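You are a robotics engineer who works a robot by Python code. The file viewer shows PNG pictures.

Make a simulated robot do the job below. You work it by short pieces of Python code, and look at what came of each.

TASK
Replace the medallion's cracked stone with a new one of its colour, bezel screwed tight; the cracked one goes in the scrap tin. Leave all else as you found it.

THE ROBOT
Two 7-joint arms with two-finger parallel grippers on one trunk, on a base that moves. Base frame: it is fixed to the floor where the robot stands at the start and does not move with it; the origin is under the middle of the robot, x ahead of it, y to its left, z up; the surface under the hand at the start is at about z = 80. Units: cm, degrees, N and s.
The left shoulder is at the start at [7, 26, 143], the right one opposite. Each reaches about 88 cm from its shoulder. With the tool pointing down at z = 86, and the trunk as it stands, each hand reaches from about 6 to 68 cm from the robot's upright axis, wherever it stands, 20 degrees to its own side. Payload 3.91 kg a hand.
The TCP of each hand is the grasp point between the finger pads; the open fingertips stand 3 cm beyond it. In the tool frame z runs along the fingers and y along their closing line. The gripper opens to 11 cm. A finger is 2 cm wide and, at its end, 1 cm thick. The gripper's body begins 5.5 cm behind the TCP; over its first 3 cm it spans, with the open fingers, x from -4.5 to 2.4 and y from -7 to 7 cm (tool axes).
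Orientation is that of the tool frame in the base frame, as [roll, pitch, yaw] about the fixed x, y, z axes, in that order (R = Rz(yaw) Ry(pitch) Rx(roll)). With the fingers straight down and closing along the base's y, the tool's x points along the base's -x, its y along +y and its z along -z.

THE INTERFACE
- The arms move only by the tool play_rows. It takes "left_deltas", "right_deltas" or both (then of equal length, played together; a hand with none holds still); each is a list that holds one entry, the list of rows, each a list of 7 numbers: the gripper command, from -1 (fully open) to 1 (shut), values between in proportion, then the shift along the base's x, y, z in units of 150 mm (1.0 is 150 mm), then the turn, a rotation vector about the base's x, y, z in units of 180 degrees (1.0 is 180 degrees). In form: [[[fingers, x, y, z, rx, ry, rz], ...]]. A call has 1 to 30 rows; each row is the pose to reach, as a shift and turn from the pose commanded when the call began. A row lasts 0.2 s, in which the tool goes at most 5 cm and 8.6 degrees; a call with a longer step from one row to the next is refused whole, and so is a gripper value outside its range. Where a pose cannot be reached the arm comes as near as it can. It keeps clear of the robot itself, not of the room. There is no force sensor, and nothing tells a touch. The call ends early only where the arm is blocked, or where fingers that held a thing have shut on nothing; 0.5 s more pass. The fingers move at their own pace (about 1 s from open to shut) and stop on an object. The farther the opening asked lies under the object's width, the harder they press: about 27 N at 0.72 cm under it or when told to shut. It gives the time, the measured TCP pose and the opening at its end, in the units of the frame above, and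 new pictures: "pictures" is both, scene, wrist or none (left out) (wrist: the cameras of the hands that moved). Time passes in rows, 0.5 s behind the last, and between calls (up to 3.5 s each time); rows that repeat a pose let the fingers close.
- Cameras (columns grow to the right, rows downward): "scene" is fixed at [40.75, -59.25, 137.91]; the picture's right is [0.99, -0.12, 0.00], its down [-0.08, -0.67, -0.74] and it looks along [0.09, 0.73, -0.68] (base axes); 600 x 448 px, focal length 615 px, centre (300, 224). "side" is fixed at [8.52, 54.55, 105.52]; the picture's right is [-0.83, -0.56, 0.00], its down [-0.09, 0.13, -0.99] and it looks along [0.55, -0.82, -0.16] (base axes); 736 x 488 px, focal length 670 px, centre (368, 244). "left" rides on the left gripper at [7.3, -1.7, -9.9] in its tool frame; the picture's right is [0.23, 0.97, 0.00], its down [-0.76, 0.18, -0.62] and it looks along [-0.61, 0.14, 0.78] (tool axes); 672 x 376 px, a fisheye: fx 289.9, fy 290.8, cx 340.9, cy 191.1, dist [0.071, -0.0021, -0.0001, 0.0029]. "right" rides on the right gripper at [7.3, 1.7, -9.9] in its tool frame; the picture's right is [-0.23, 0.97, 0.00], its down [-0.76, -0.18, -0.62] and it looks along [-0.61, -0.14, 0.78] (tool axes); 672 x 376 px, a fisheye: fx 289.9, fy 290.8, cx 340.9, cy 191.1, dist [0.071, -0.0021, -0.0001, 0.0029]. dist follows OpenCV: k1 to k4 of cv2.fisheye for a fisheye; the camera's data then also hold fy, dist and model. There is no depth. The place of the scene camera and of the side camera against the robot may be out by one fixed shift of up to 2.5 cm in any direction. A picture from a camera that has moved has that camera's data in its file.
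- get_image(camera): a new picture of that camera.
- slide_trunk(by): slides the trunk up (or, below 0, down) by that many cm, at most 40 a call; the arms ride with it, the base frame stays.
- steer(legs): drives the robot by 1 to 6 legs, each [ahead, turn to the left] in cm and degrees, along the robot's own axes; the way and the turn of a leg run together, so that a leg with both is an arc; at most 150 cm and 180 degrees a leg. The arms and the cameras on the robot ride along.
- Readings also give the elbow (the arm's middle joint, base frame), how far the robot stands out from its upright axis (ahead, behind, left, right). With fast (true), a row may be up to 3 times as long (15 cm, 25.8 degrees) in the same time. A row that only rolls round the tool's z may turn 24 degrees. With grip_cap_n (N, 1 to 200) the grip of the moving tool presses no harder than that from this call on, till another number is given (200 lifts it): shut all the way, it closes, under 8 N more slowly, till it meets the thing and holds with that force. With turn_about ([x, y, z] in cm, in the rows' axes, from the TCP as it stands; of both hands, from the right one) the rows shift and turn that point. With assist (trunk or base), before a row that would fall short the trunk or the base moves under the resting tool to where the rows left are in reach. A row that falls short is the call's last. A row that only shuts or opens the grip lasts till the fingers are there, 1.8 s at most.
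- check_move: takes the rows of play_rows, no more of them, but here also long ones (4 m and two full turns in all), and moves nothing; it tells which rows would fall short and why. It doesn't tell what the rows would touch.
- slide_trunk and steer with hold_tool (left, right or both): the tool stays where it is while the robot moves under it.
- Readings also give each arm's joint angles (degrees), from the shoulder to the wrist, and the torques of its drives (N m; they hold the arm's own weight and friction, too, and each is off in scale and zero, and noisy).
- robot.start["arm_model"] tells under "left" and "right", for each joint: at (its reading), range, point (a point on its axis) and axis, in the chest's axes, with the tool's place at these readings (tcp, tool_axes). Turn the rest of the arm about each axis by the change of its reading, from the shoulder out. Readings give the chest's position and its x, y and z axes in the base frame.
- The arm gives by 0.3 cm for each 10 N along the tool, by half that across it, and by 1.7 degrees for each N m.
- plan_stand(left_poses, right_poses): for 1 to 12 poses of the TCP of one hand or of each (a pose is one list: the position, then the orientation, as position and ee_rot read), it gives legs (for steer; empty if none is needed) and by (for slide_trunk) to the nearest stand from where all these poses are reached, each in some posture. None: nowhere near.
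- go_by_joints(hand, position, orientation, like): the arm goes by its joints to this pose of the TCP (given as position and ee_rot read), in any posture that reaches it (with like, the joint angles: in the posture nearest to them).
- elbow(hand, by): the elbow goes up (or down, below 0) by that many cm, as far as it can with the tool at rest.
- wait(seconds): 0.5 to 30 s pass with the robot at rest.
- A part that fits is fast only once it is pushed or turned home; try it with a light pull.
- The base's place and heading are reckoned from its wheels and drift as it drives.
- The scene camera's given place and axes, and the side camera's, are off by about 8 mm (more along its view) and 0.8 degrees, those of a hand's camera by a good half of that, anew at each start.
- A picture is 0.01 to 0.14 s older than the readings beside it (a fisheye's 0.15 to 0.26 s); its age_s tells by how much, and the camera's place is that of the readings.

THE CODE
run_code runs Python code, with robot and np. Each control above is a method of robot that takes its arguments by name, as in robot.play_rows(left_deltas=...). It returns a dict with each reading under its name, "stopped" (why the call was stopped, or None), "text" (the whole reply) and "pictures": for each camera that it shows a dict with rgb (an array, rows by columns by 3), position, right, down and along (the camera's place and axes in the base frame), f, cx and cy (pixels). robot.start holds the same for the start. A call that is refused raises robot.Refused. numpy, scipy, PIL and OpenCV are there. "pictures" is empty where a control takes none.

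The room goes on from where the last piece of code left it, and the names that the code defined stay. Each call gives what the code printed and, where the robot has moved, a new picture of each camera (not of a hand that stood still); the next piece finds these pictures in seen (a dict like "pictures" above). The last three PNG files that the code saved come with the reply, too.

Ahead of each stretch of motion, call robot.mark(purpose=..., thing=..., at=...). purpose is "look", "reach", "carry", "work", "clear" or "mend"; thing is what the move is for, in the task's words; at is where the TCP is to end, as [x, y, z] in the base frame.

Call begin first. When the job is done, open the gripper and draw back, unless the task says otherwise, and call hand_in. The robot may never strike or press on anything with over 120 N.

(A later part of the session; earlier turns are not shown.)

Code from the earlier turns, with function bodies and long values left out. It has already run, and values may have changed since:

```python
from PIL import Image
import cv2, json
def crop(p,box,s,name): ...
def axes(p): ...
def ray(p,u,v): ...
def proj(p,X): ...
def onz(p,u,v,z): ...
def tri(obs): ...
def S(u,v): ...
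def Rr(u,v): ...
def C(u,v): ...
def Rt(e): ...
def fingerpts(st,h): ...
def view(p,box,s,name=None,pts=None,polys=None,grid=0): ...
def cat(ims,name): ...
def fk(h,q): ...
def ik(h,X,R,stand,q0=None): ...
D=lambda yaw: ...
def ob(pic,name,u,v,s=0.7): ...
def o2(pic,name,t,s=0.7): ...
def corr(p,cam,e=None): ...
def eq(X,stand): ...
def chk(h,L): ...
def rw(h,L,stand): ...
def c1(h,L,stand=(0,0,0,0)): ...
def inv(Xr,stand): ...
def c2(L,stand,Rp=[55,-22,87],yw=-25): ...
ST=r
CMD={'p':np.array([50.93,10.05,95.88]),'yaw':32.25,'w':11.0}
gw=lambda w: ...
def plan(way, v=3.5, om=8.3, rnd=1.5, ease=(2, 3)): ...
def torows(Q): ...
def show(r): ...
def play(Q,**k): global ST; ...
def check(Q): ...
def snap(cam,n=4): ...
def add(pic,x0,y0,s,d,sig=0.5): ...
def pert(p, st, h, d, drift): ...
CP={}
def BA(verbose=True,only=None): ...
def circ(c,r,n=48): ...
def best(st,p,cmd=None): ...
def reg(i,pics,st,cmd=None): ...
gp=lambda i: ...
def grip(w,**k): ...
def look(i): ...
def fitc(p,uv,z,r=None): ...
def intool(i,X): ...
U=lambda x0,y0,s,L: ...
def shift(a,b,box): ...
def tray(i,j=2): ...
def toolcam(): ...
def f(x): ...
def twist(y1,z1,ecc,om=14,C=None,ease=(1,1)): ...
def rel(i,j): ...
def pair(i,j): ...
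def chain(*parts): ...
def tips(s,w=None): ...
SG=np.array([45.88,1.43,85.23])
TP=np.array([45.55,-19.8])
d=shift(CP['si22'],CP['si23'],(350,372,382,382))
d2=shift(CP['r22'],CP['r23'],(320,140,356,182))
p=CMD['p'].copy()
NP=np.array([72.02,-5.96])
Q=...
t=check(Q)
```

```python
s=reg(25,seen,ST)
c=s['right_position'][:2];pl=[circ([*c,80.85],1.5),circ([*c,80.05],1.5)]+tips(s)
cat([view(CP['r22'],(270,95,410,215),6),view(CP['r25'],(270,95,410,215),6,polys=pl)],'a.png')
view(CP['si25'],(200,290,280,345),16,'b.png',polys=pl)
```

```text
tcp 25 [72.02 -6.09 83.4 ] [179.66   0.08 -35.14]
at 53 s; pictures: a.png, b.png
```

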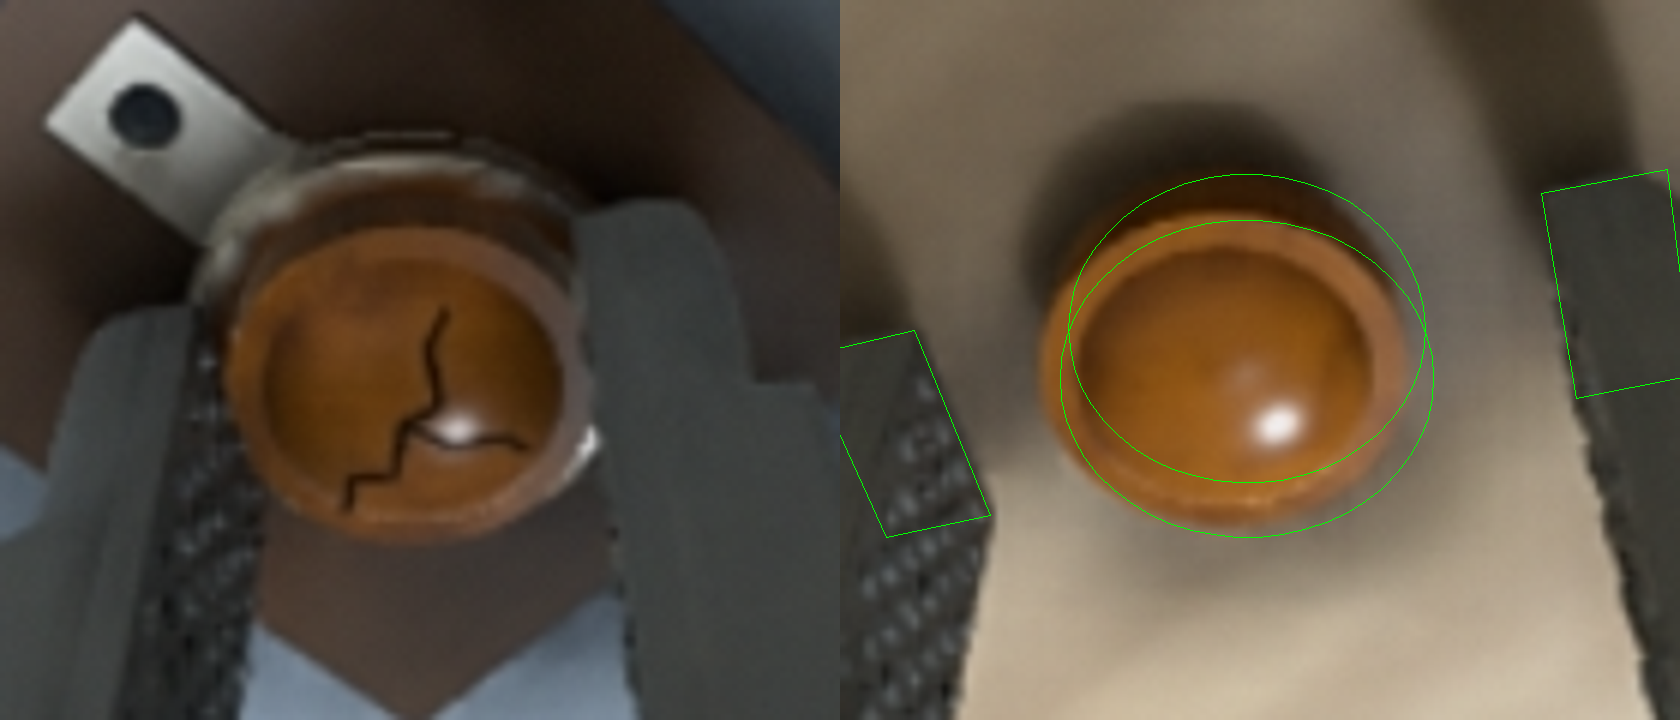

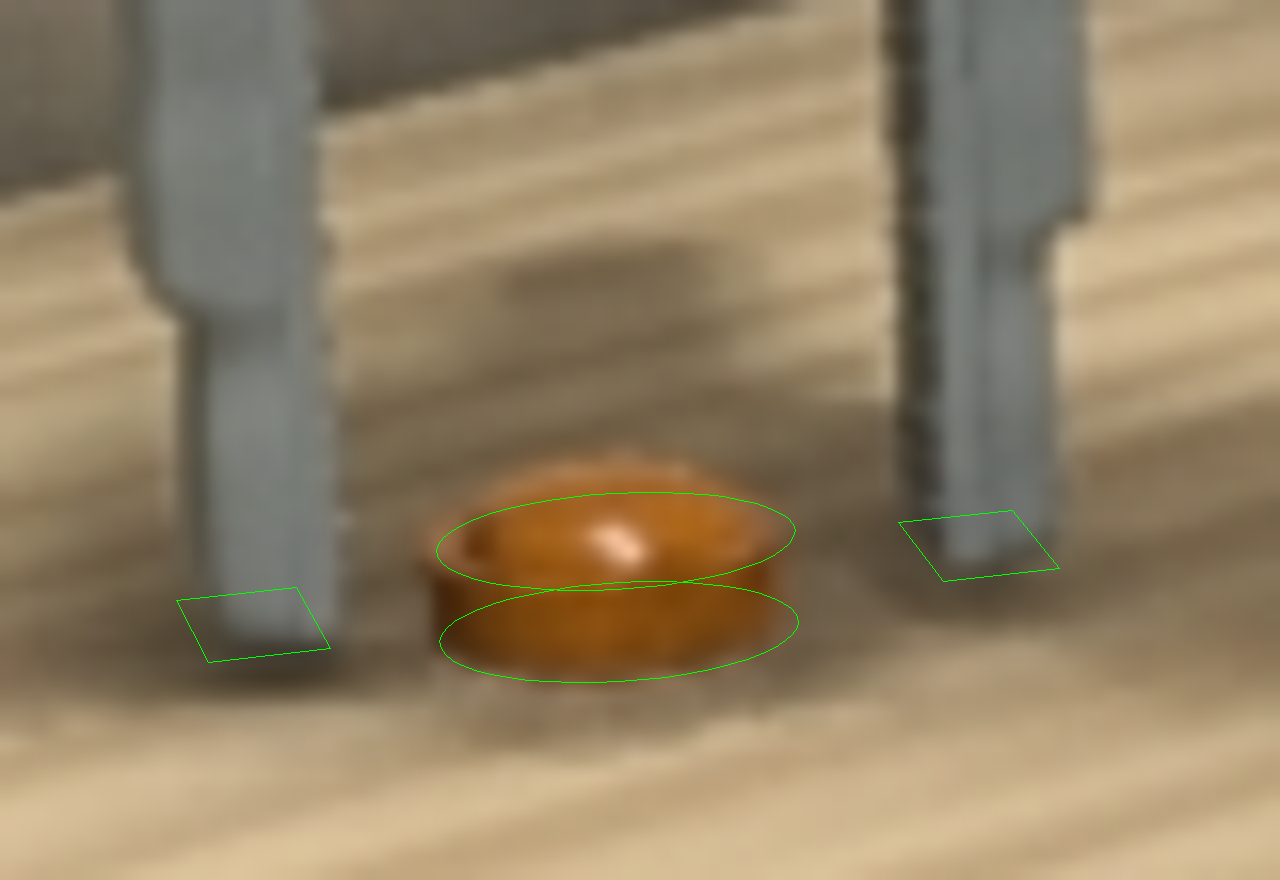

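```python
NG=CMD['p']+[0.10,0.14,-0.16]
robot.mark(purpose='reach',thing='new stone',at=NG.tolist())
play([[*NG,145,4.4],[*NG,145,0]]);look(26)
cat([view(CP['r22'],(270,95,410,215),6),view(CP['r26'],(270,95,410,215),6)],'a.png')
cat([view(CP['si23'],(335,335,395,380),12),view(CP['si26'],(213,305,261,341),15)],'b.png')
```

```text
t 54.1 stop None pos [72.13, -5.95, 83.26] rot [179.7, 0.1, -35.1] yaw 144.9 w 2.92 | cmd [72.12 -5.82 83.29] 145.0
   q [35.8, 13.6, 11.9, 33.6, -11.3, -71.4, -119.6] tau [20.61, 6.07, -0.55, 5.33, -0.02, 0.07, -0.09] chest [-0.04, 0.13, 142.99]
tcp 26 [72.1  -5.88 83.31] [179.7    0.04 -35.16]
at 54 s; pictures: scene, right, side, a.png, b.png
```

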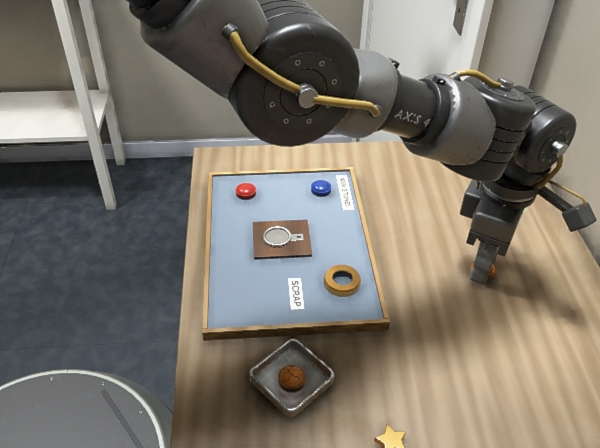

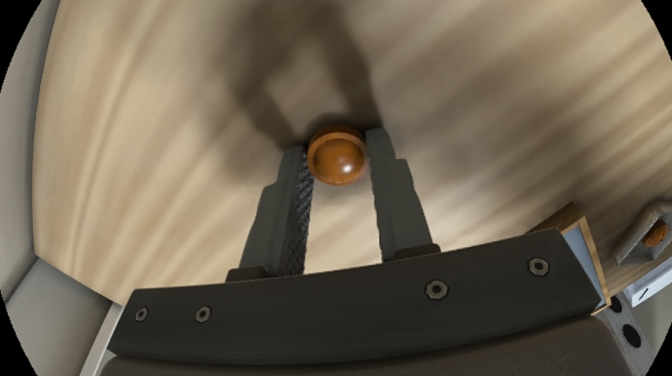

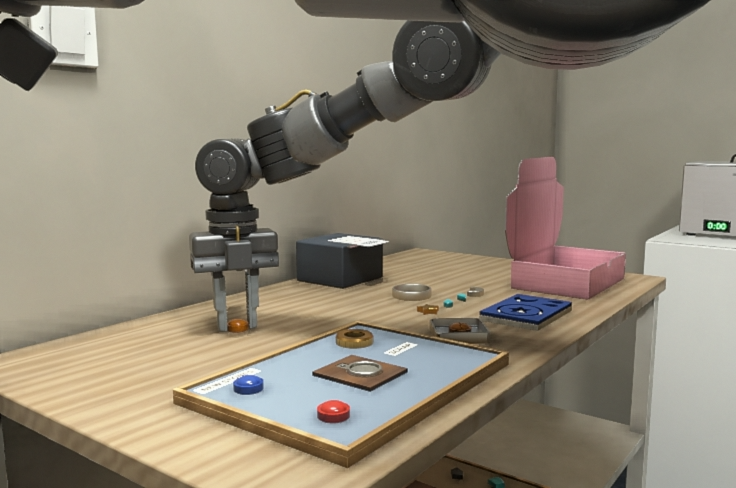

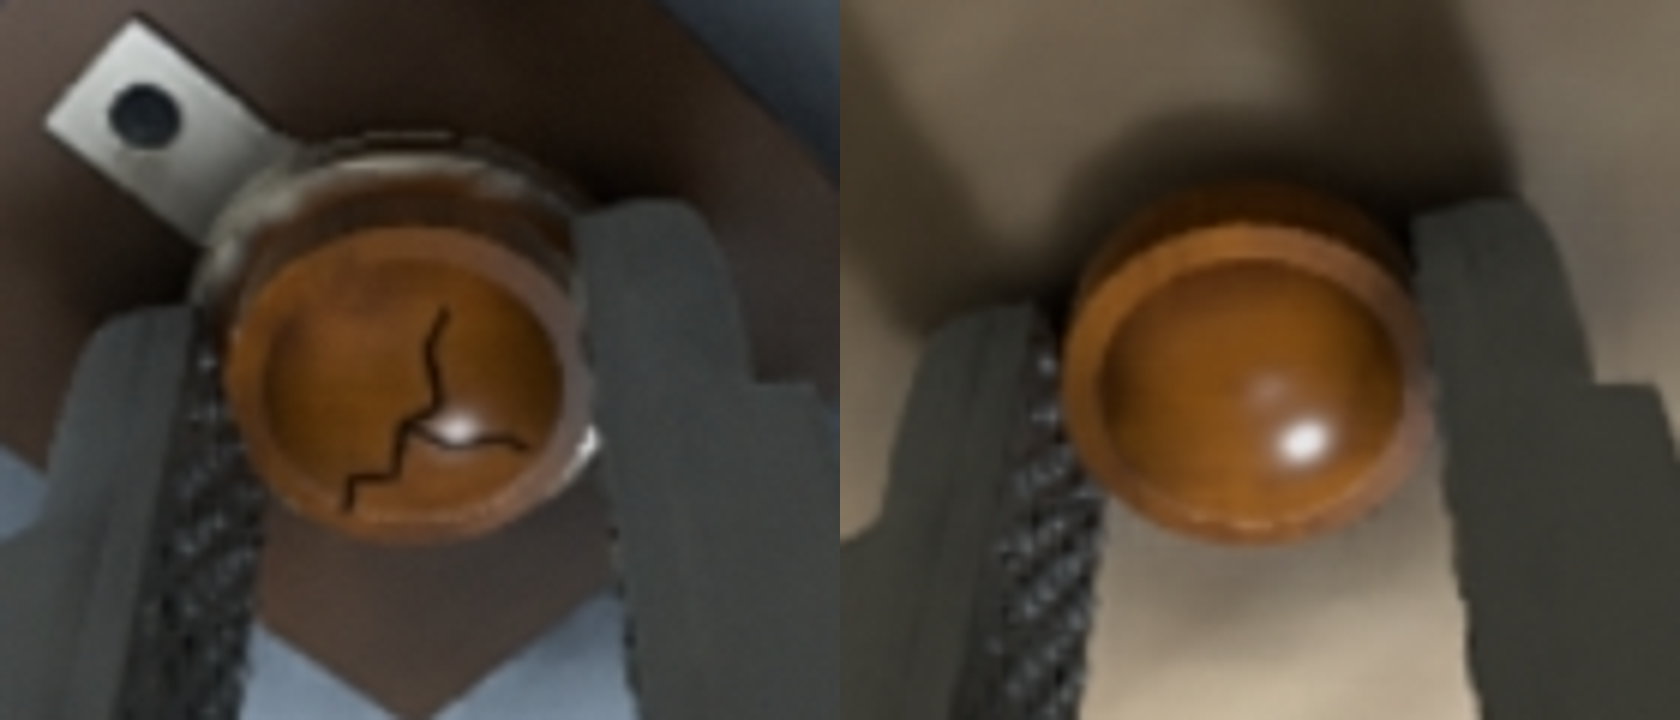

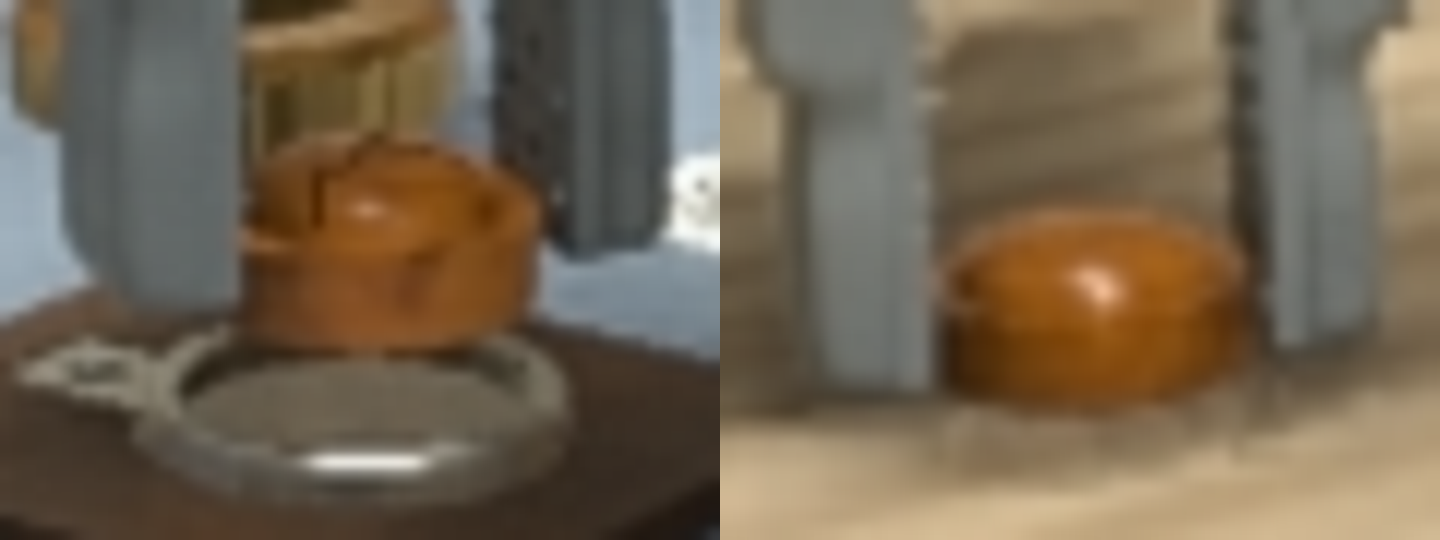

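```python
reg(26,seen,ST)
p=CMD['p'].copy();SP=np.array([45.89,1.49])
Q=chain(lambda:plan([([p[0]-0.1,p[1],86.2],145,0),([62,-2.5,87.3],145,0),([*SP,87.3],145,0),([*SP,86.1],145,0)],v=3.6,rnd=1.2,ease=(2,3)),[[*SP,85.72,145,0]]);t=check(Q);print(t,Q)
if 'every row' in t:
    robot.mark(purpose='carry',thing='new stone',at=[*SP,85.15]);play(Q)
```

```text
tcp 26 [72.1  -5.88 83.31] [179.7    0.04 -35.16]
every row is in reach [[ 72.08  -5.82  84.39 145.     0.  ]
 [ 71.57  -5.67  86.16 145.     0.  ]
 [ 68.54  -4.67  86.58 145.     0.  ]
 [ 65.43  -3.64  86.92 145.     0.  ]
 [ 62.31  -2.61  87.25 145.     0.  ]
 [ 59.13  -1.79  87.3  145.     0.  ]
 [ 55.93  -1.    87.3  145.     0.  ]
 [ 52.73  -0.2   87.3  145.     0.  ]
 [ 49.53   0.59  87.3  145.     0.  ]
 [ 47.13   1.18  87.3  145.     0.  ]
 [ 45.98   1.47  86.83 145.     0.  ]
 [ 45.89   1.49  86.1  145.     0.  ]
 [ 45.89   1.49  85.72 145.     0.  ]]
t 57.2 stop None pos [45.88, 1.67, 85.63] rot [179.7, 0.1, -35.1] yaw 144.9 w 2.92 | cmd [45.89  1.49 85.72] 145.0
   q [-1.7, -1.4, 0.3, 96.5, -16.0, -95.4, -97.0] tau [8.88, -0.23, -1.08, 6.59, -0.07, -0.01, -0.03] chest [-0.05, 0.14, 142.99]
at 57 s; pictures: scene, right, side
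```

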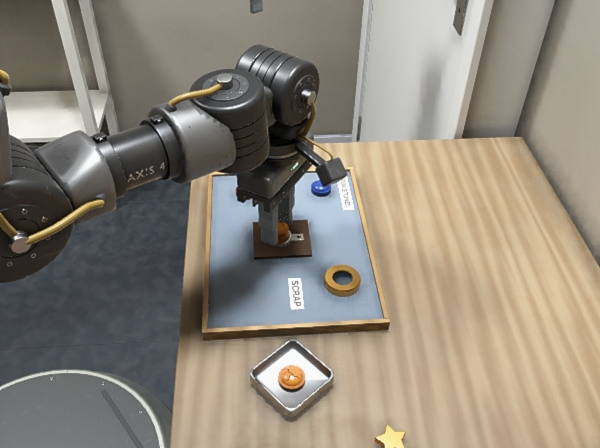

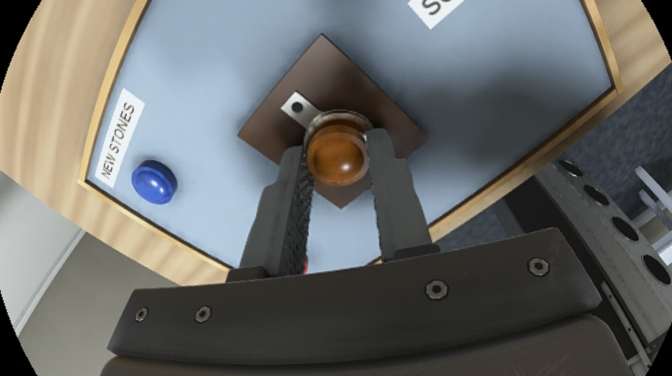

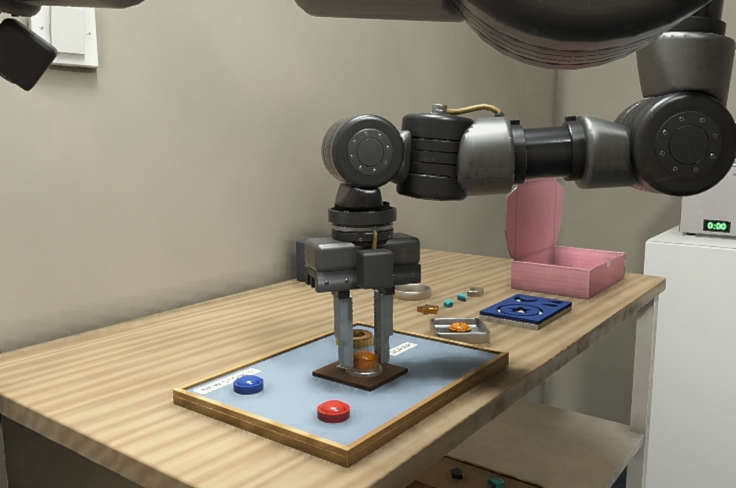

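```python
s=reg(27,seen,ST)
def rect(i,z,c,half=5,res=0.03):
    g=np.arange(-half,half,res);X,Y=np.meshgrid(c[0]+g,c[1]-g);uv=proj(CP[i],np.c_[X.ravel(),Y.ravel(),np.full(X.size,z)]).astype(np.float32)-0.5
    return cv2.remap(np.asarray(CP[i]['rgb']),uv[:,0].reshape(X.shape),uv[:,1].reshape(X.shape),cv2.INTER_CUBIC)
print('in hand',shift(CP['r26'],CP['r27'],(312,135,364,180)))
print('side hand',shift(CP['si22'],CP['si27'],(315,245,420,285)),'scene hand',shift(CP['sc22'],CP['sc27'],(245,170,320,215)))
A,B=rect('r22',81.65,SP),rect('r27',81.65,SP)
print('rect tab',shift({'rgb':A},{'rgb':B},(235,135,300,200))*[0.03,-0.03,1])
cat([Image.fromarray(a).resize((668,668)) for a in(A,B)],'c.png')
cat([view(CP['r22'],(270,85,410,215),6),view(CP['r27'],(270,85,410,215),6)],'a.png')
cat([view(CP['si22'],(335,340,395,385),13),view(CP['si27'],(335,340,395,385),13)],'b.png')
```

```text
tcp 27 [45.84  1.65 85.61] [179.71   0.08 -35.11]
in hand [-1.33 -0.88  0.85]
side hand [-1.09 -4.1   0.99] scene hand [-0.58 -2.22  0.97]
rect tab [-0.01 -0.13  0.97]
at 57 s; pictures: c.png, a.png, b.png
```

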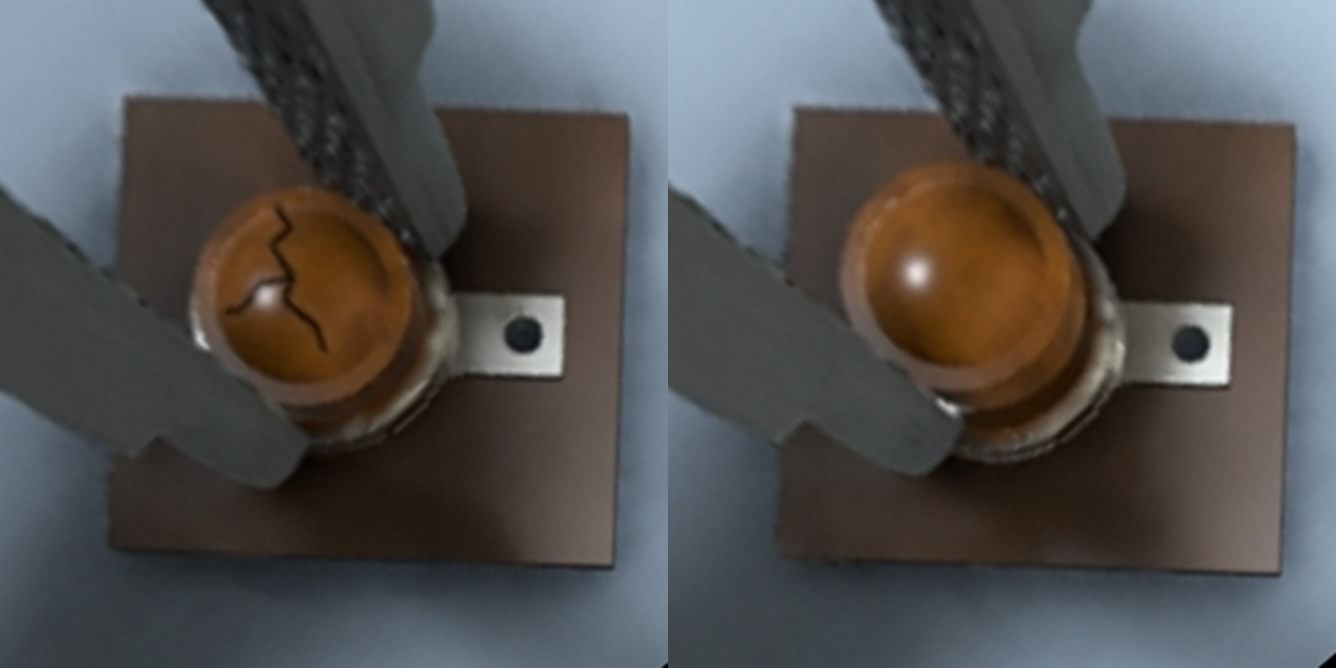

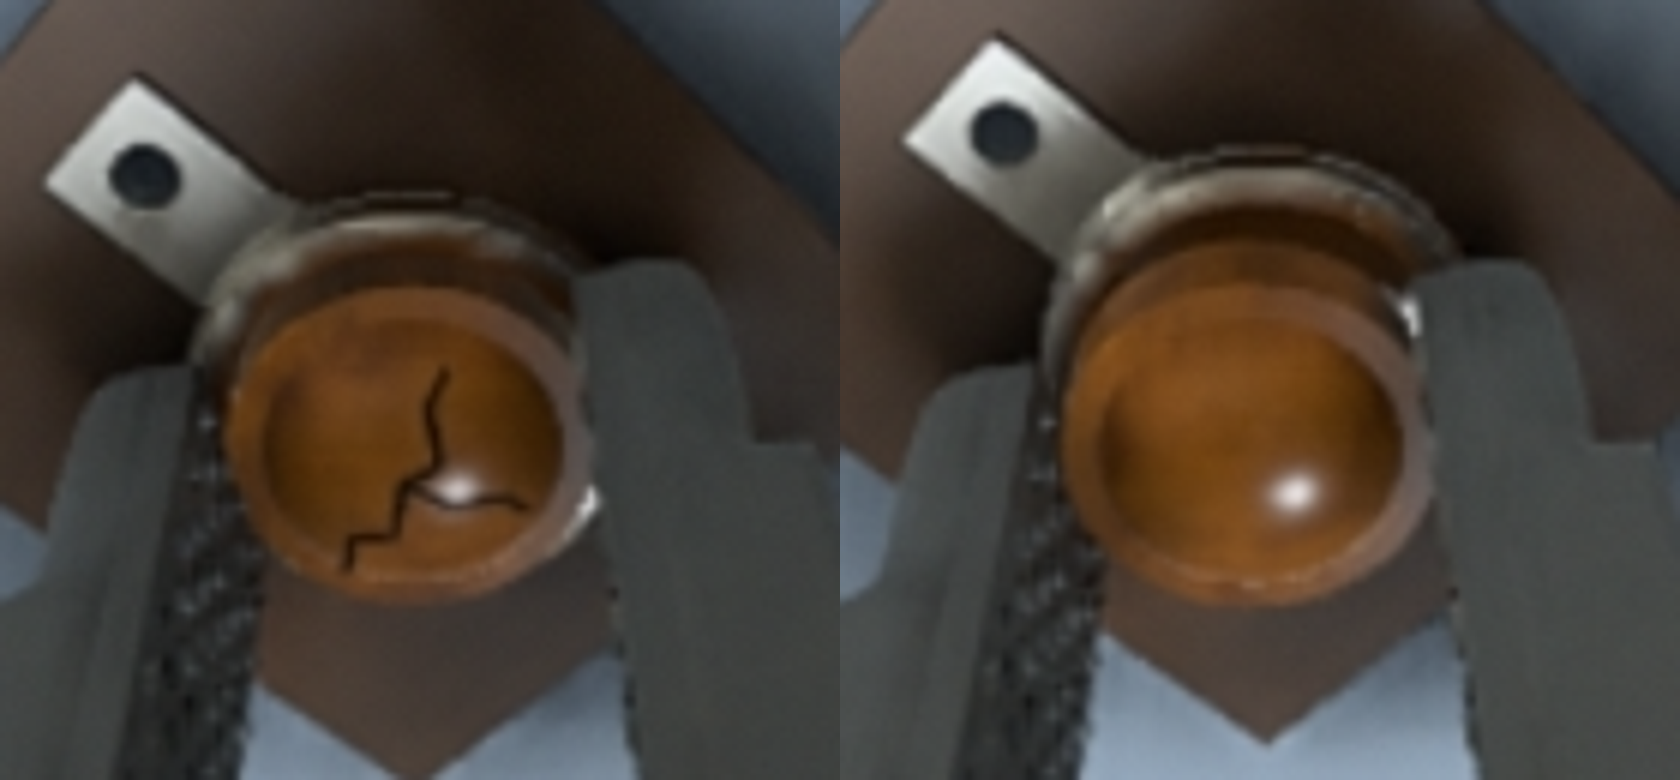

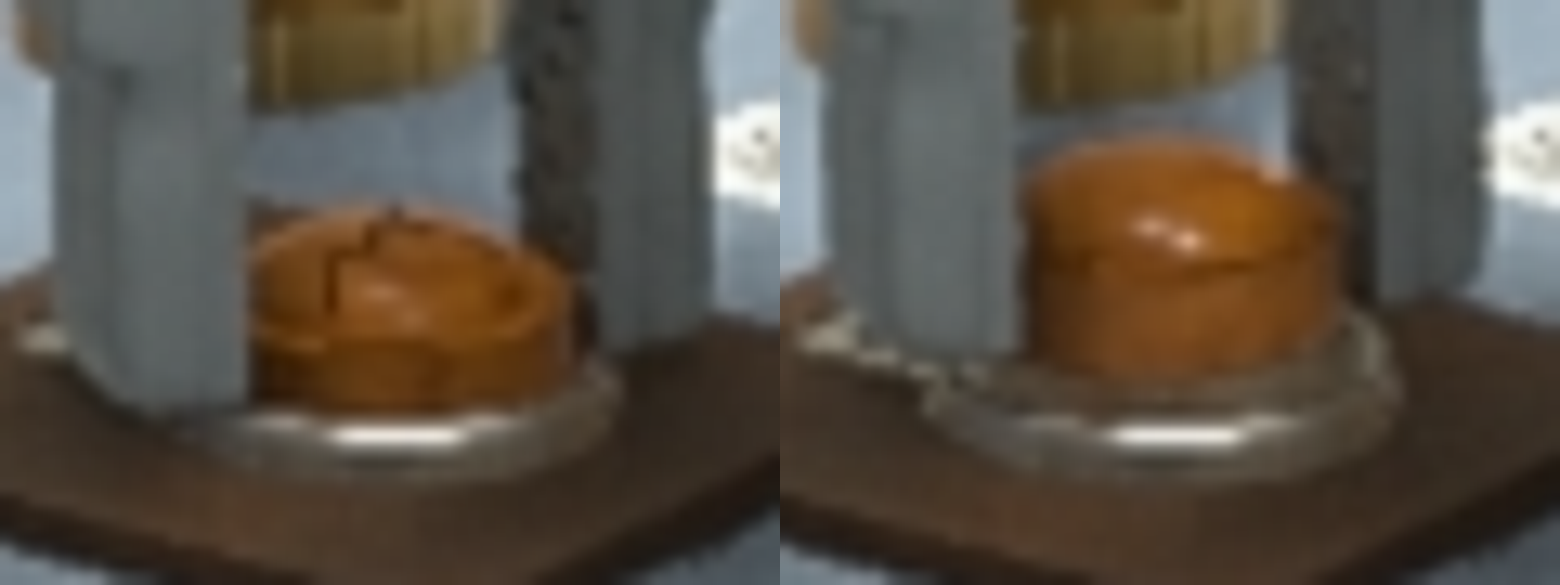

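```python
p=CMD['p']+[-0.02,-0.185,0]
robot.mark(purpose='carry',thing='new stone',at=(p-[0,0,0.5]).tolist())
play([[*(p-[0,0,d]),145,0] for d in(0.03,0.2,0.37,0.5)])
```

```text
t 58.4 stop None pos [45.96, 1.49, 85.19] rot [179.7, 0.1, -35.1] yaw 144.9 w 2.92 | cmd [45.87  1.3  85.22] 145.0
   q [-1.9, -1.2, 0.4, 95.9, -16.1, -94.6, -97.0] tau [7.66, -0.34, -0.63, 5.71, -0.05, -0.02, -0.1] chest [-0.06, 0.16, 142.99]
at 58 s; pictures: scene, right, side
```

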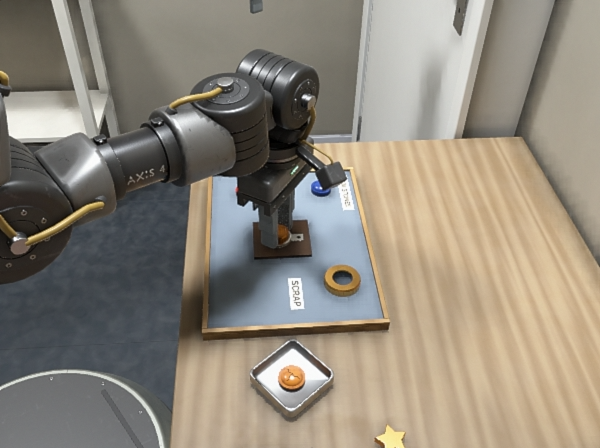

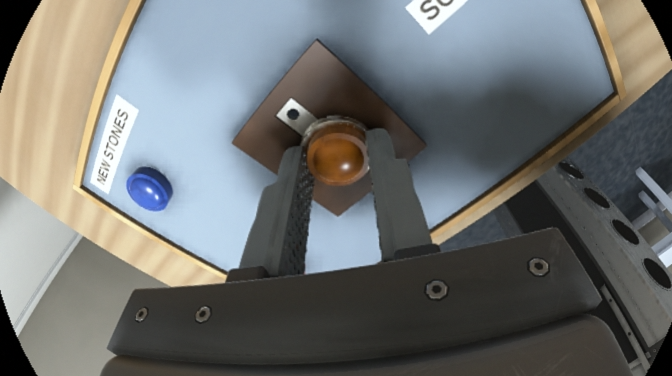

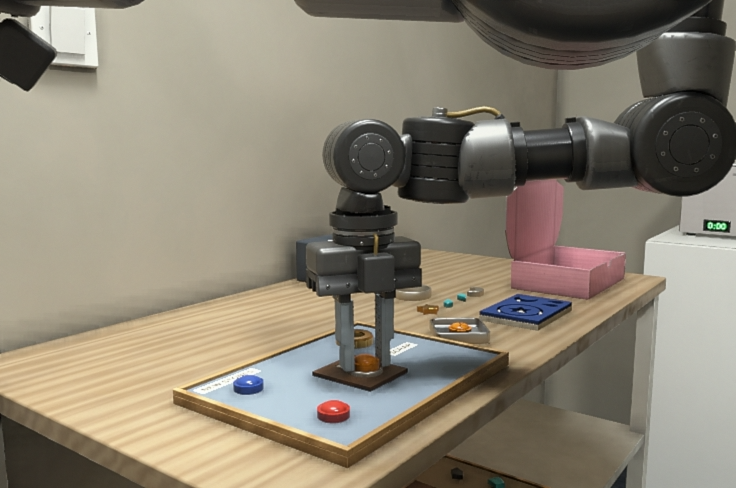

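```python
s=reg(28,seen,ST)
print('side hand',shift(CP['si22'],CP['si28'],(315,245,420,285)))
print('tab px',shift(CP['r22'],CP['r28'],(272,92,312,132)))
cat([view(CP['r22'],(270,85,410,215),6),view(CP['r28'],(270,85,410,215),6)],'a.png')
cat([view(CP['si22'],(335,340,395,385),13),view(CP['si28'],(335,340,395,385),13)],'b.png')
```

```text
tcp 28 [45.9   1.45 85.2 ] [179.71   0.07 -35.11]
side hand [0.05 0.02 1.  ]
tab px [-1.01 -0.25  0.98]
at 58 s; pictures: a.png, b.png
```

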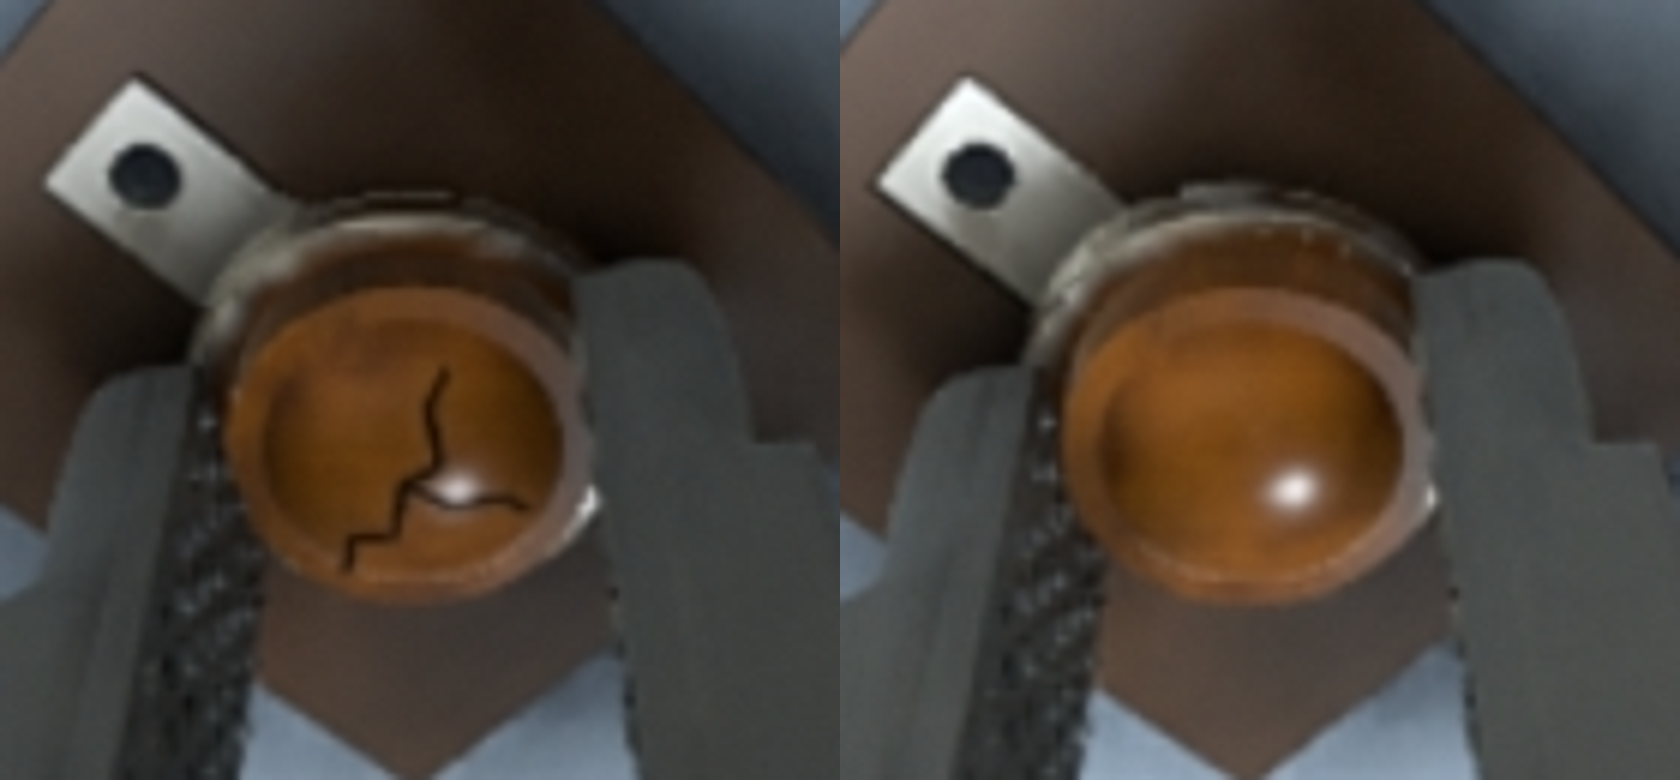

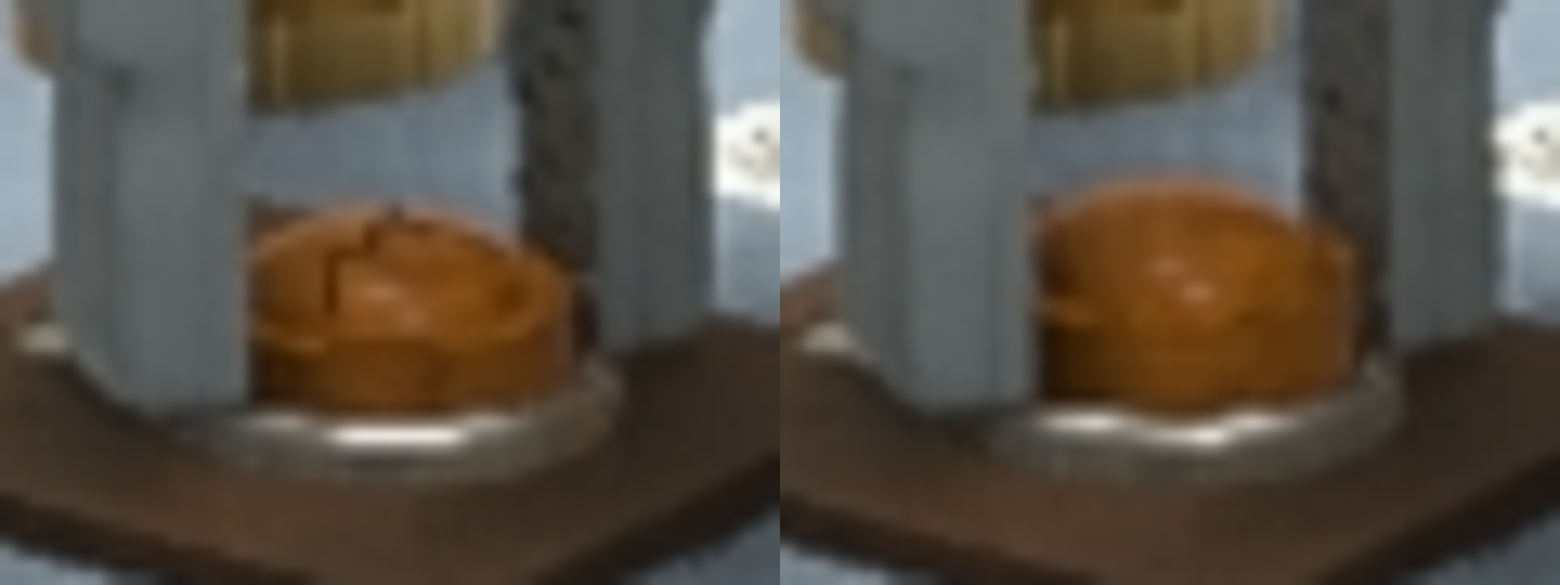

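```python
for n,b in(('top corner',(305,30,335,55)),('left corner',(225,130,250,155)),('right corner',(415,135,435,158)),('bottom corner',(325,200,355,222)),('tab',(272,92,312,132)),('collar arc',(315,111,360,124)),('stone near edge',(318,129,358,141)),('stone far edge',(320,178,356,190))):
    print(n,shift(CP['r22'],CP['r28'],b))
print('side collar',shift(CP['si25'],CP['si28'],(354,373,382,381)),shift(CP['si22'],CP['si25'],(354,373,382,381)),'scene tab',shift(CP['sc22'],CP['sc28'],(292,229,308,244)))
tray(28,22)
cat([view(CP['sc%d'%i],(255,215,310,255),10) for i in(22,25,28)],'a.png')
def enh(p):
    q=dict(p);q['rgb']=(255*(np.asarray(p['rgb'])/255.)**0.55).astype(np.uint8);return q
cat([view(enh(CP['r%d'%i]),(295,105,380,150),9) for i in(22,28)],'b.png')
c=np.array([45.9,1.48])
cat([view(CP['sc25'],(255,215,310,255),14,polys=[circ([*c,82.03],1.55),circ([*c,82.03],1.85)]),view(CP['si25'],(335,350,395,385),14,polys=[circ([*c,82.03],1.55),circ([*c,82.03],1.85)])],'c.png')
```

```text
top corner [-2.1   0.47  0.85]
left corner [-1.24  0.11  0.97]
right corner [-1.95 -0.41  0.91]
bottom corner [-1.36 -0.23  0.98]
tab [-1.01 -0.25  0.98]
collar arc [-1.69 -1.49  0.87]
stone near edge [-0.13  0.11  0.93]
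stone far edge [-1.73  0.39  0.81]
side collar [0.95 0.79 0.81] None scene tab [-0.09  0.18  0.98]
trayNR [-0.19 -0.04  0.95]; trayFR [0.02 0.01 1.  ]; star [0.01 0.02 1.  ]; stone [-1.24  6.54  0.41]; trayNL [-0.01 -0.    1.  ]; trayFL [0. 0. 1.]; box [ 0.01 -0.02  1.  ];
at 58 s; pictures: a.png, b.png, c.png
```

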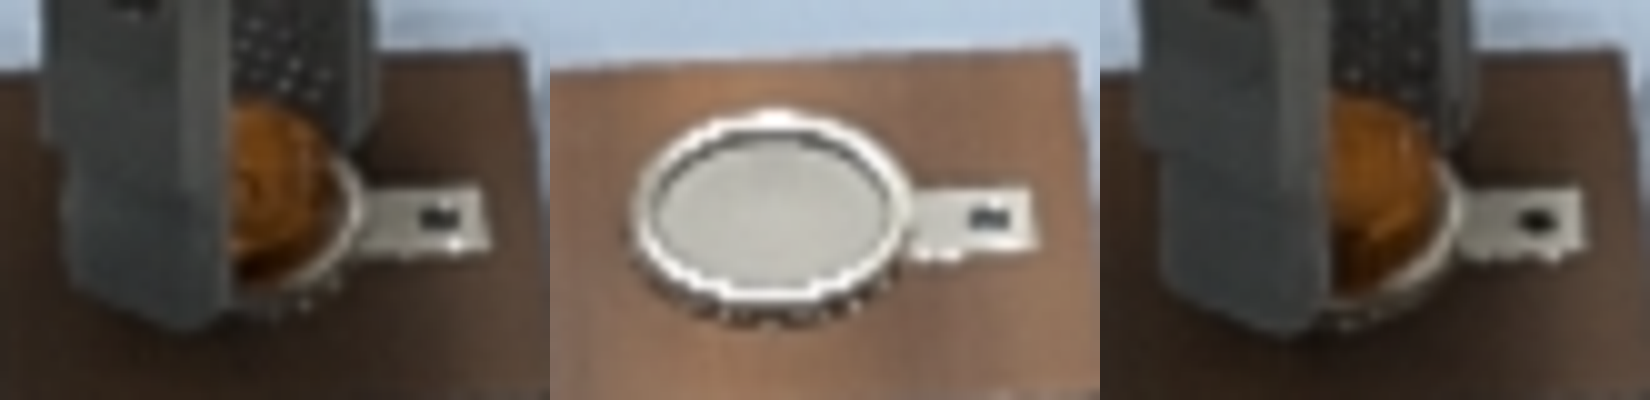

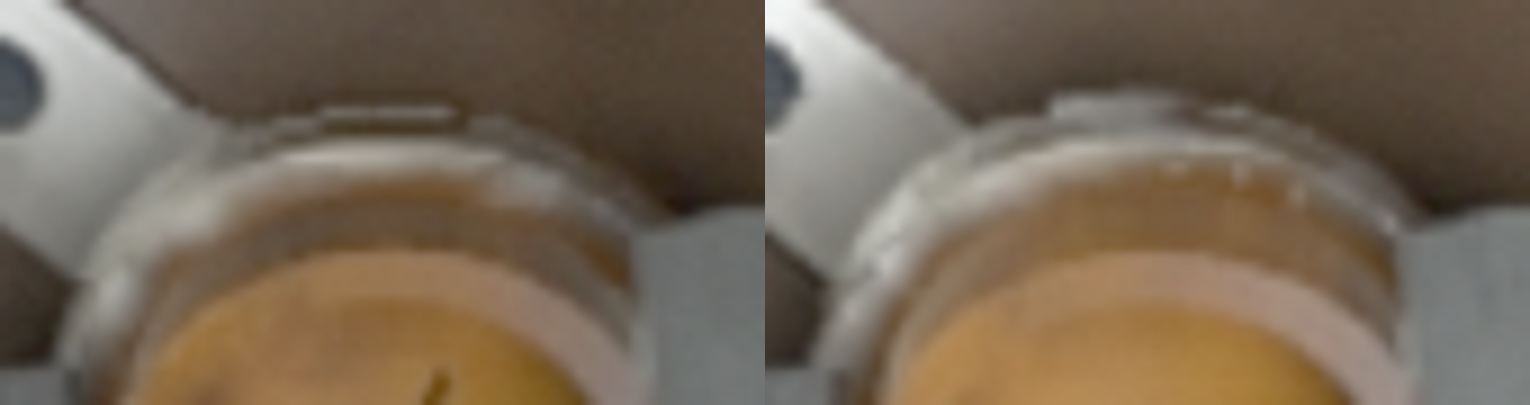

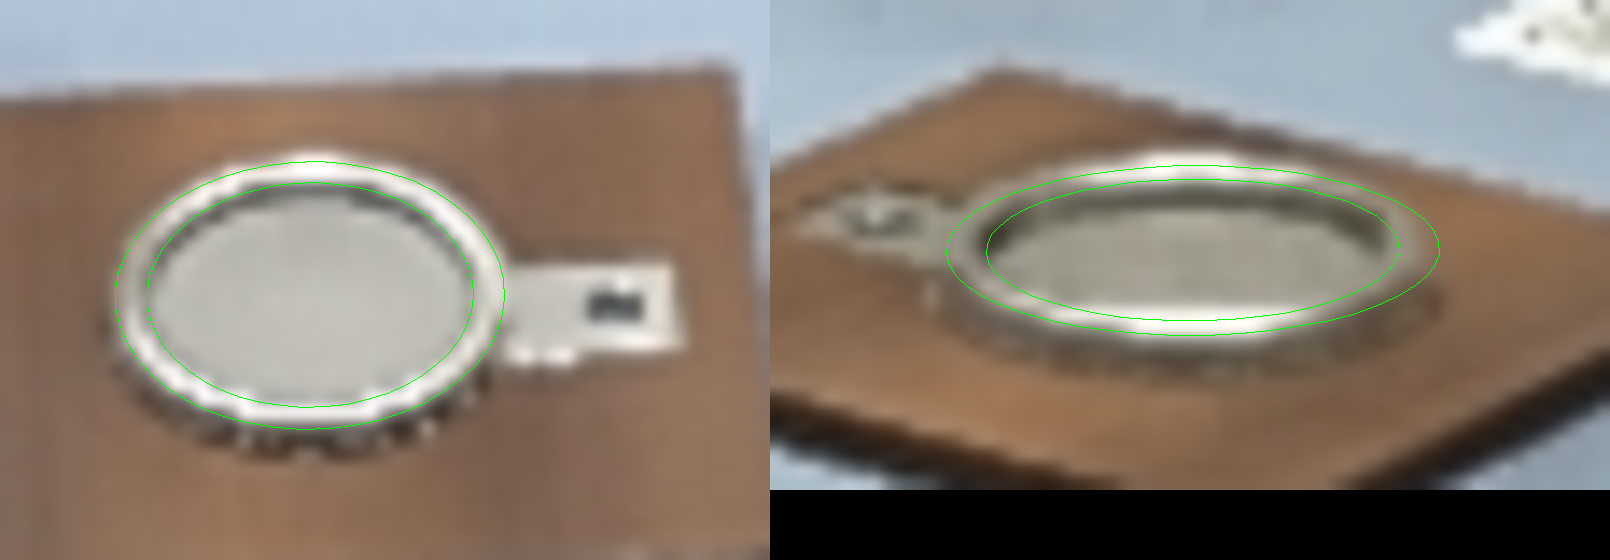

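```python
R_=D(145);p0=CMD['p'].copy();p=p0+R_@[-0.07,-0.04,0]
robot.mark(purpose='carry',thing='new stone',at=(p-[0,0,0.2]).tolist())
play([[*(p-[0,0,d]),145,0] for d in(0.06,0.2)])
```

```text
t 59.0 stop None pos [45.98, 1.49, 85.26] rot [179.9, 0.0, -35.2] yaw 144.8 w 2.92 | cmd [45.84  1.38 85.02] 145.0
   q [-2.0, -1.1, 0.1, 95.9, -16.0, -94.2, -96.7] tau [7.08, -0.17, -0.49, 4.21, -0.11, -0.14, -0.06] chest [-0.07, 0.02, 142.98]
at 59 s; pictures: scene, side
```

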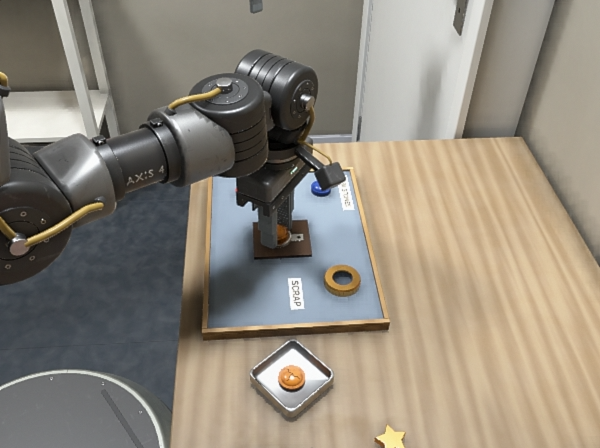

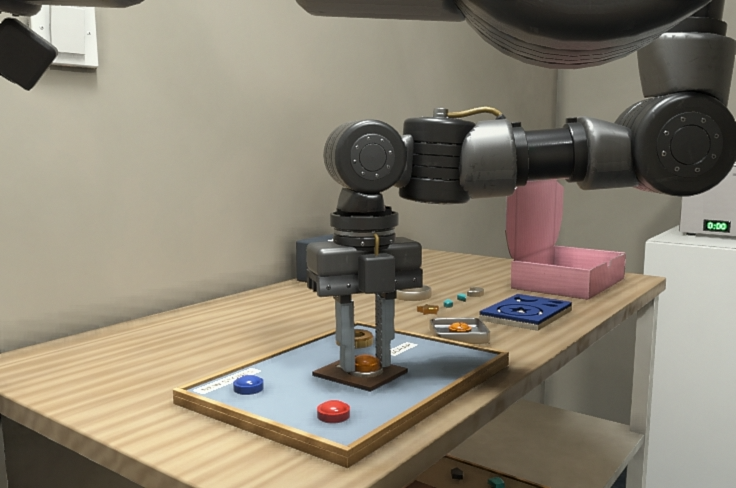

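```python
s=look(29)
print('side hand',shift(CP['si22'],CP['si29'],(315,245,420,285)))
cat([view(CP['r28'],(270,85,410,215),6),view(CP['r29'],(270,85,410,215),6)],'a.png')
cat([view(CP['si22'],(335,340,395,385),13),view(CP['si29'],(335,340,395,385),13)],'b.png')
```

```text
tcp 29 [45.88  1.46 85.22] [179.87   0.01 -35.21]
side hand [0.9  0.56 0.99]
at 59 s; pictures: a.png, b.png
```

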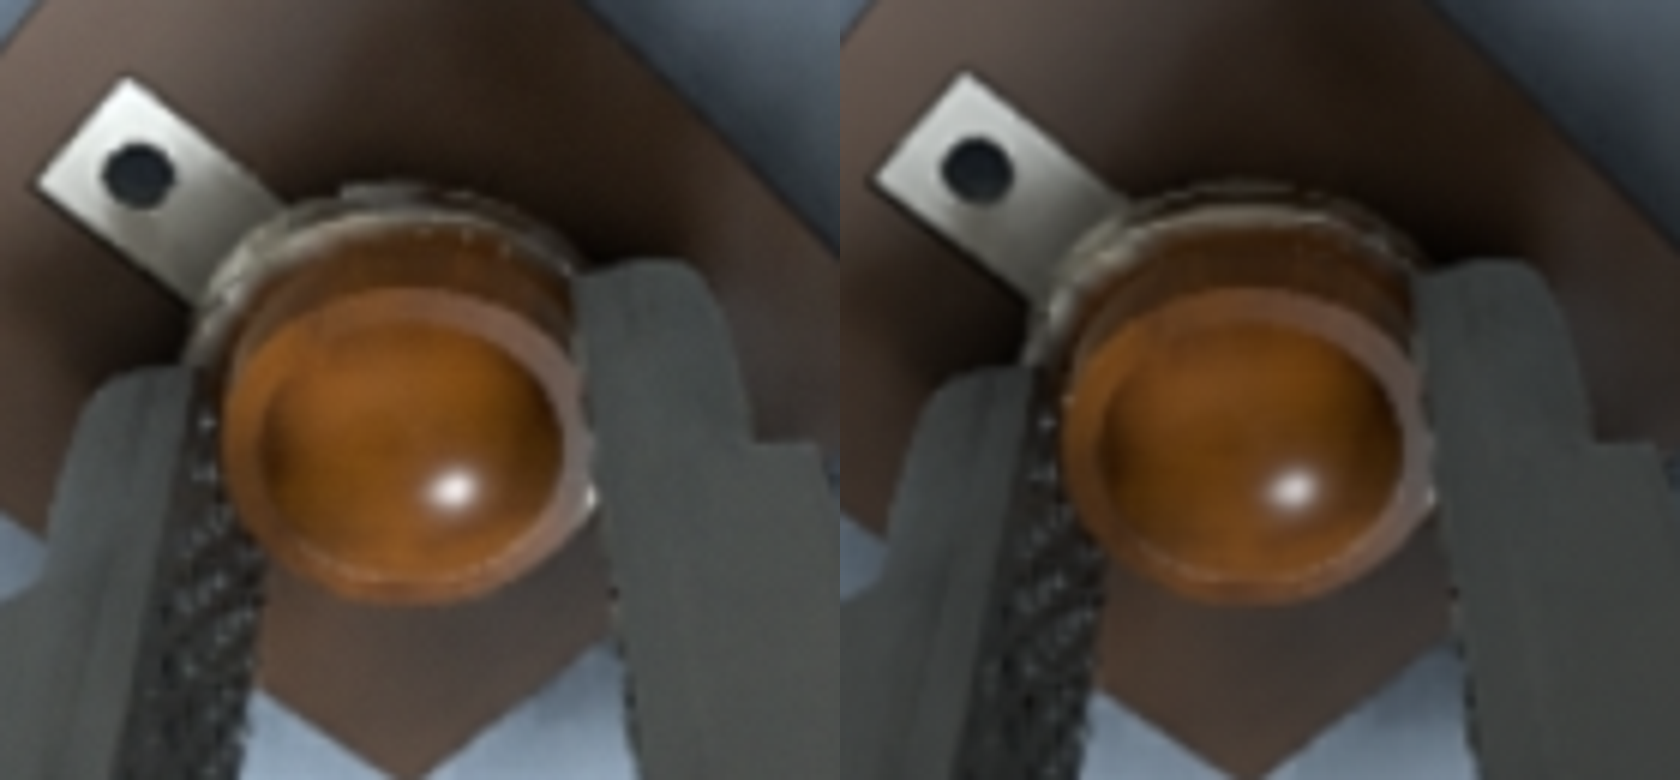

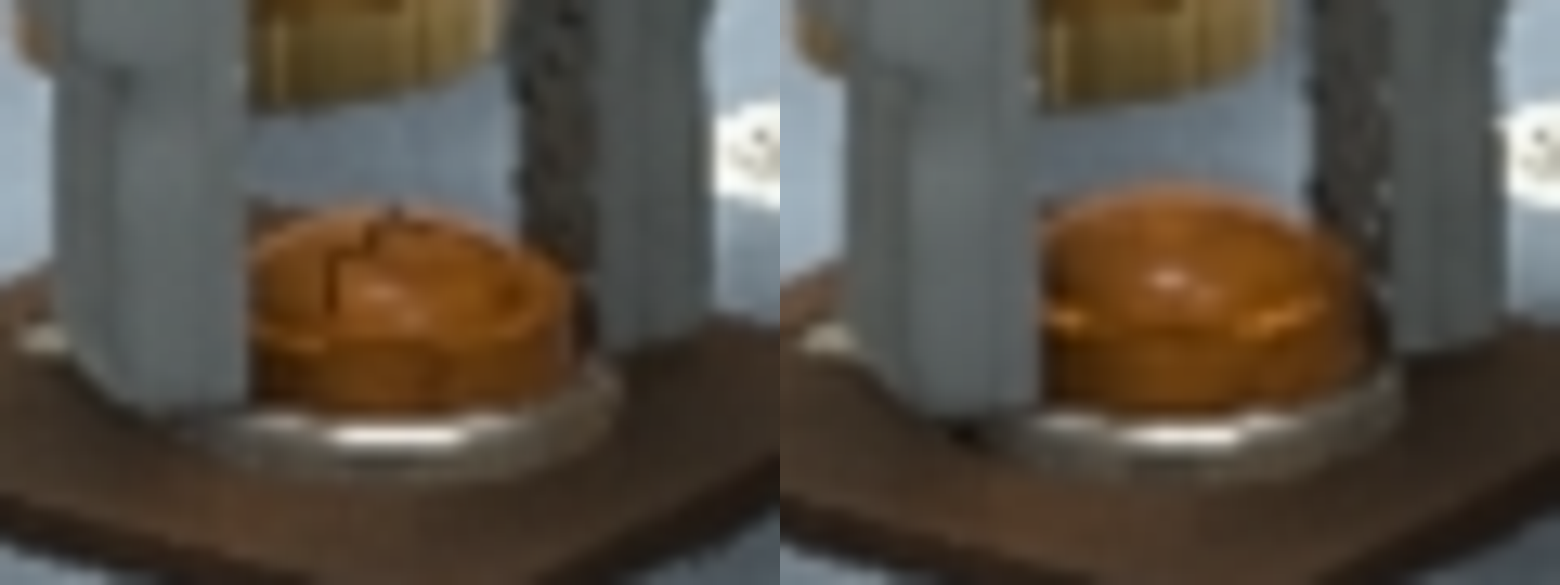

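```python
p=CMD['p']+[0,0,0.15]
robot.mark(purpose='clear',thing='new stone',at=p.tolist())
play([[*p,145,4.4]])
```

```text
t 60.0 stop None pos [45.82, 1.49, 85.02] rot [179.9, 0.0, -35.2] yaw 144.8 w 4.39 | cmd [45.84  1.38 85.17] 145.0
   q [-2.0, -1.1, 0.1, 95.8, -16.0, -94.2, -96.8] tau [8.1, -0.78, -0.75, 6.72, -0.15, -0.16, -0.04] chest [-0.04, 0.03, 142.97]
at 60 s; pictures: scene, right, side
```

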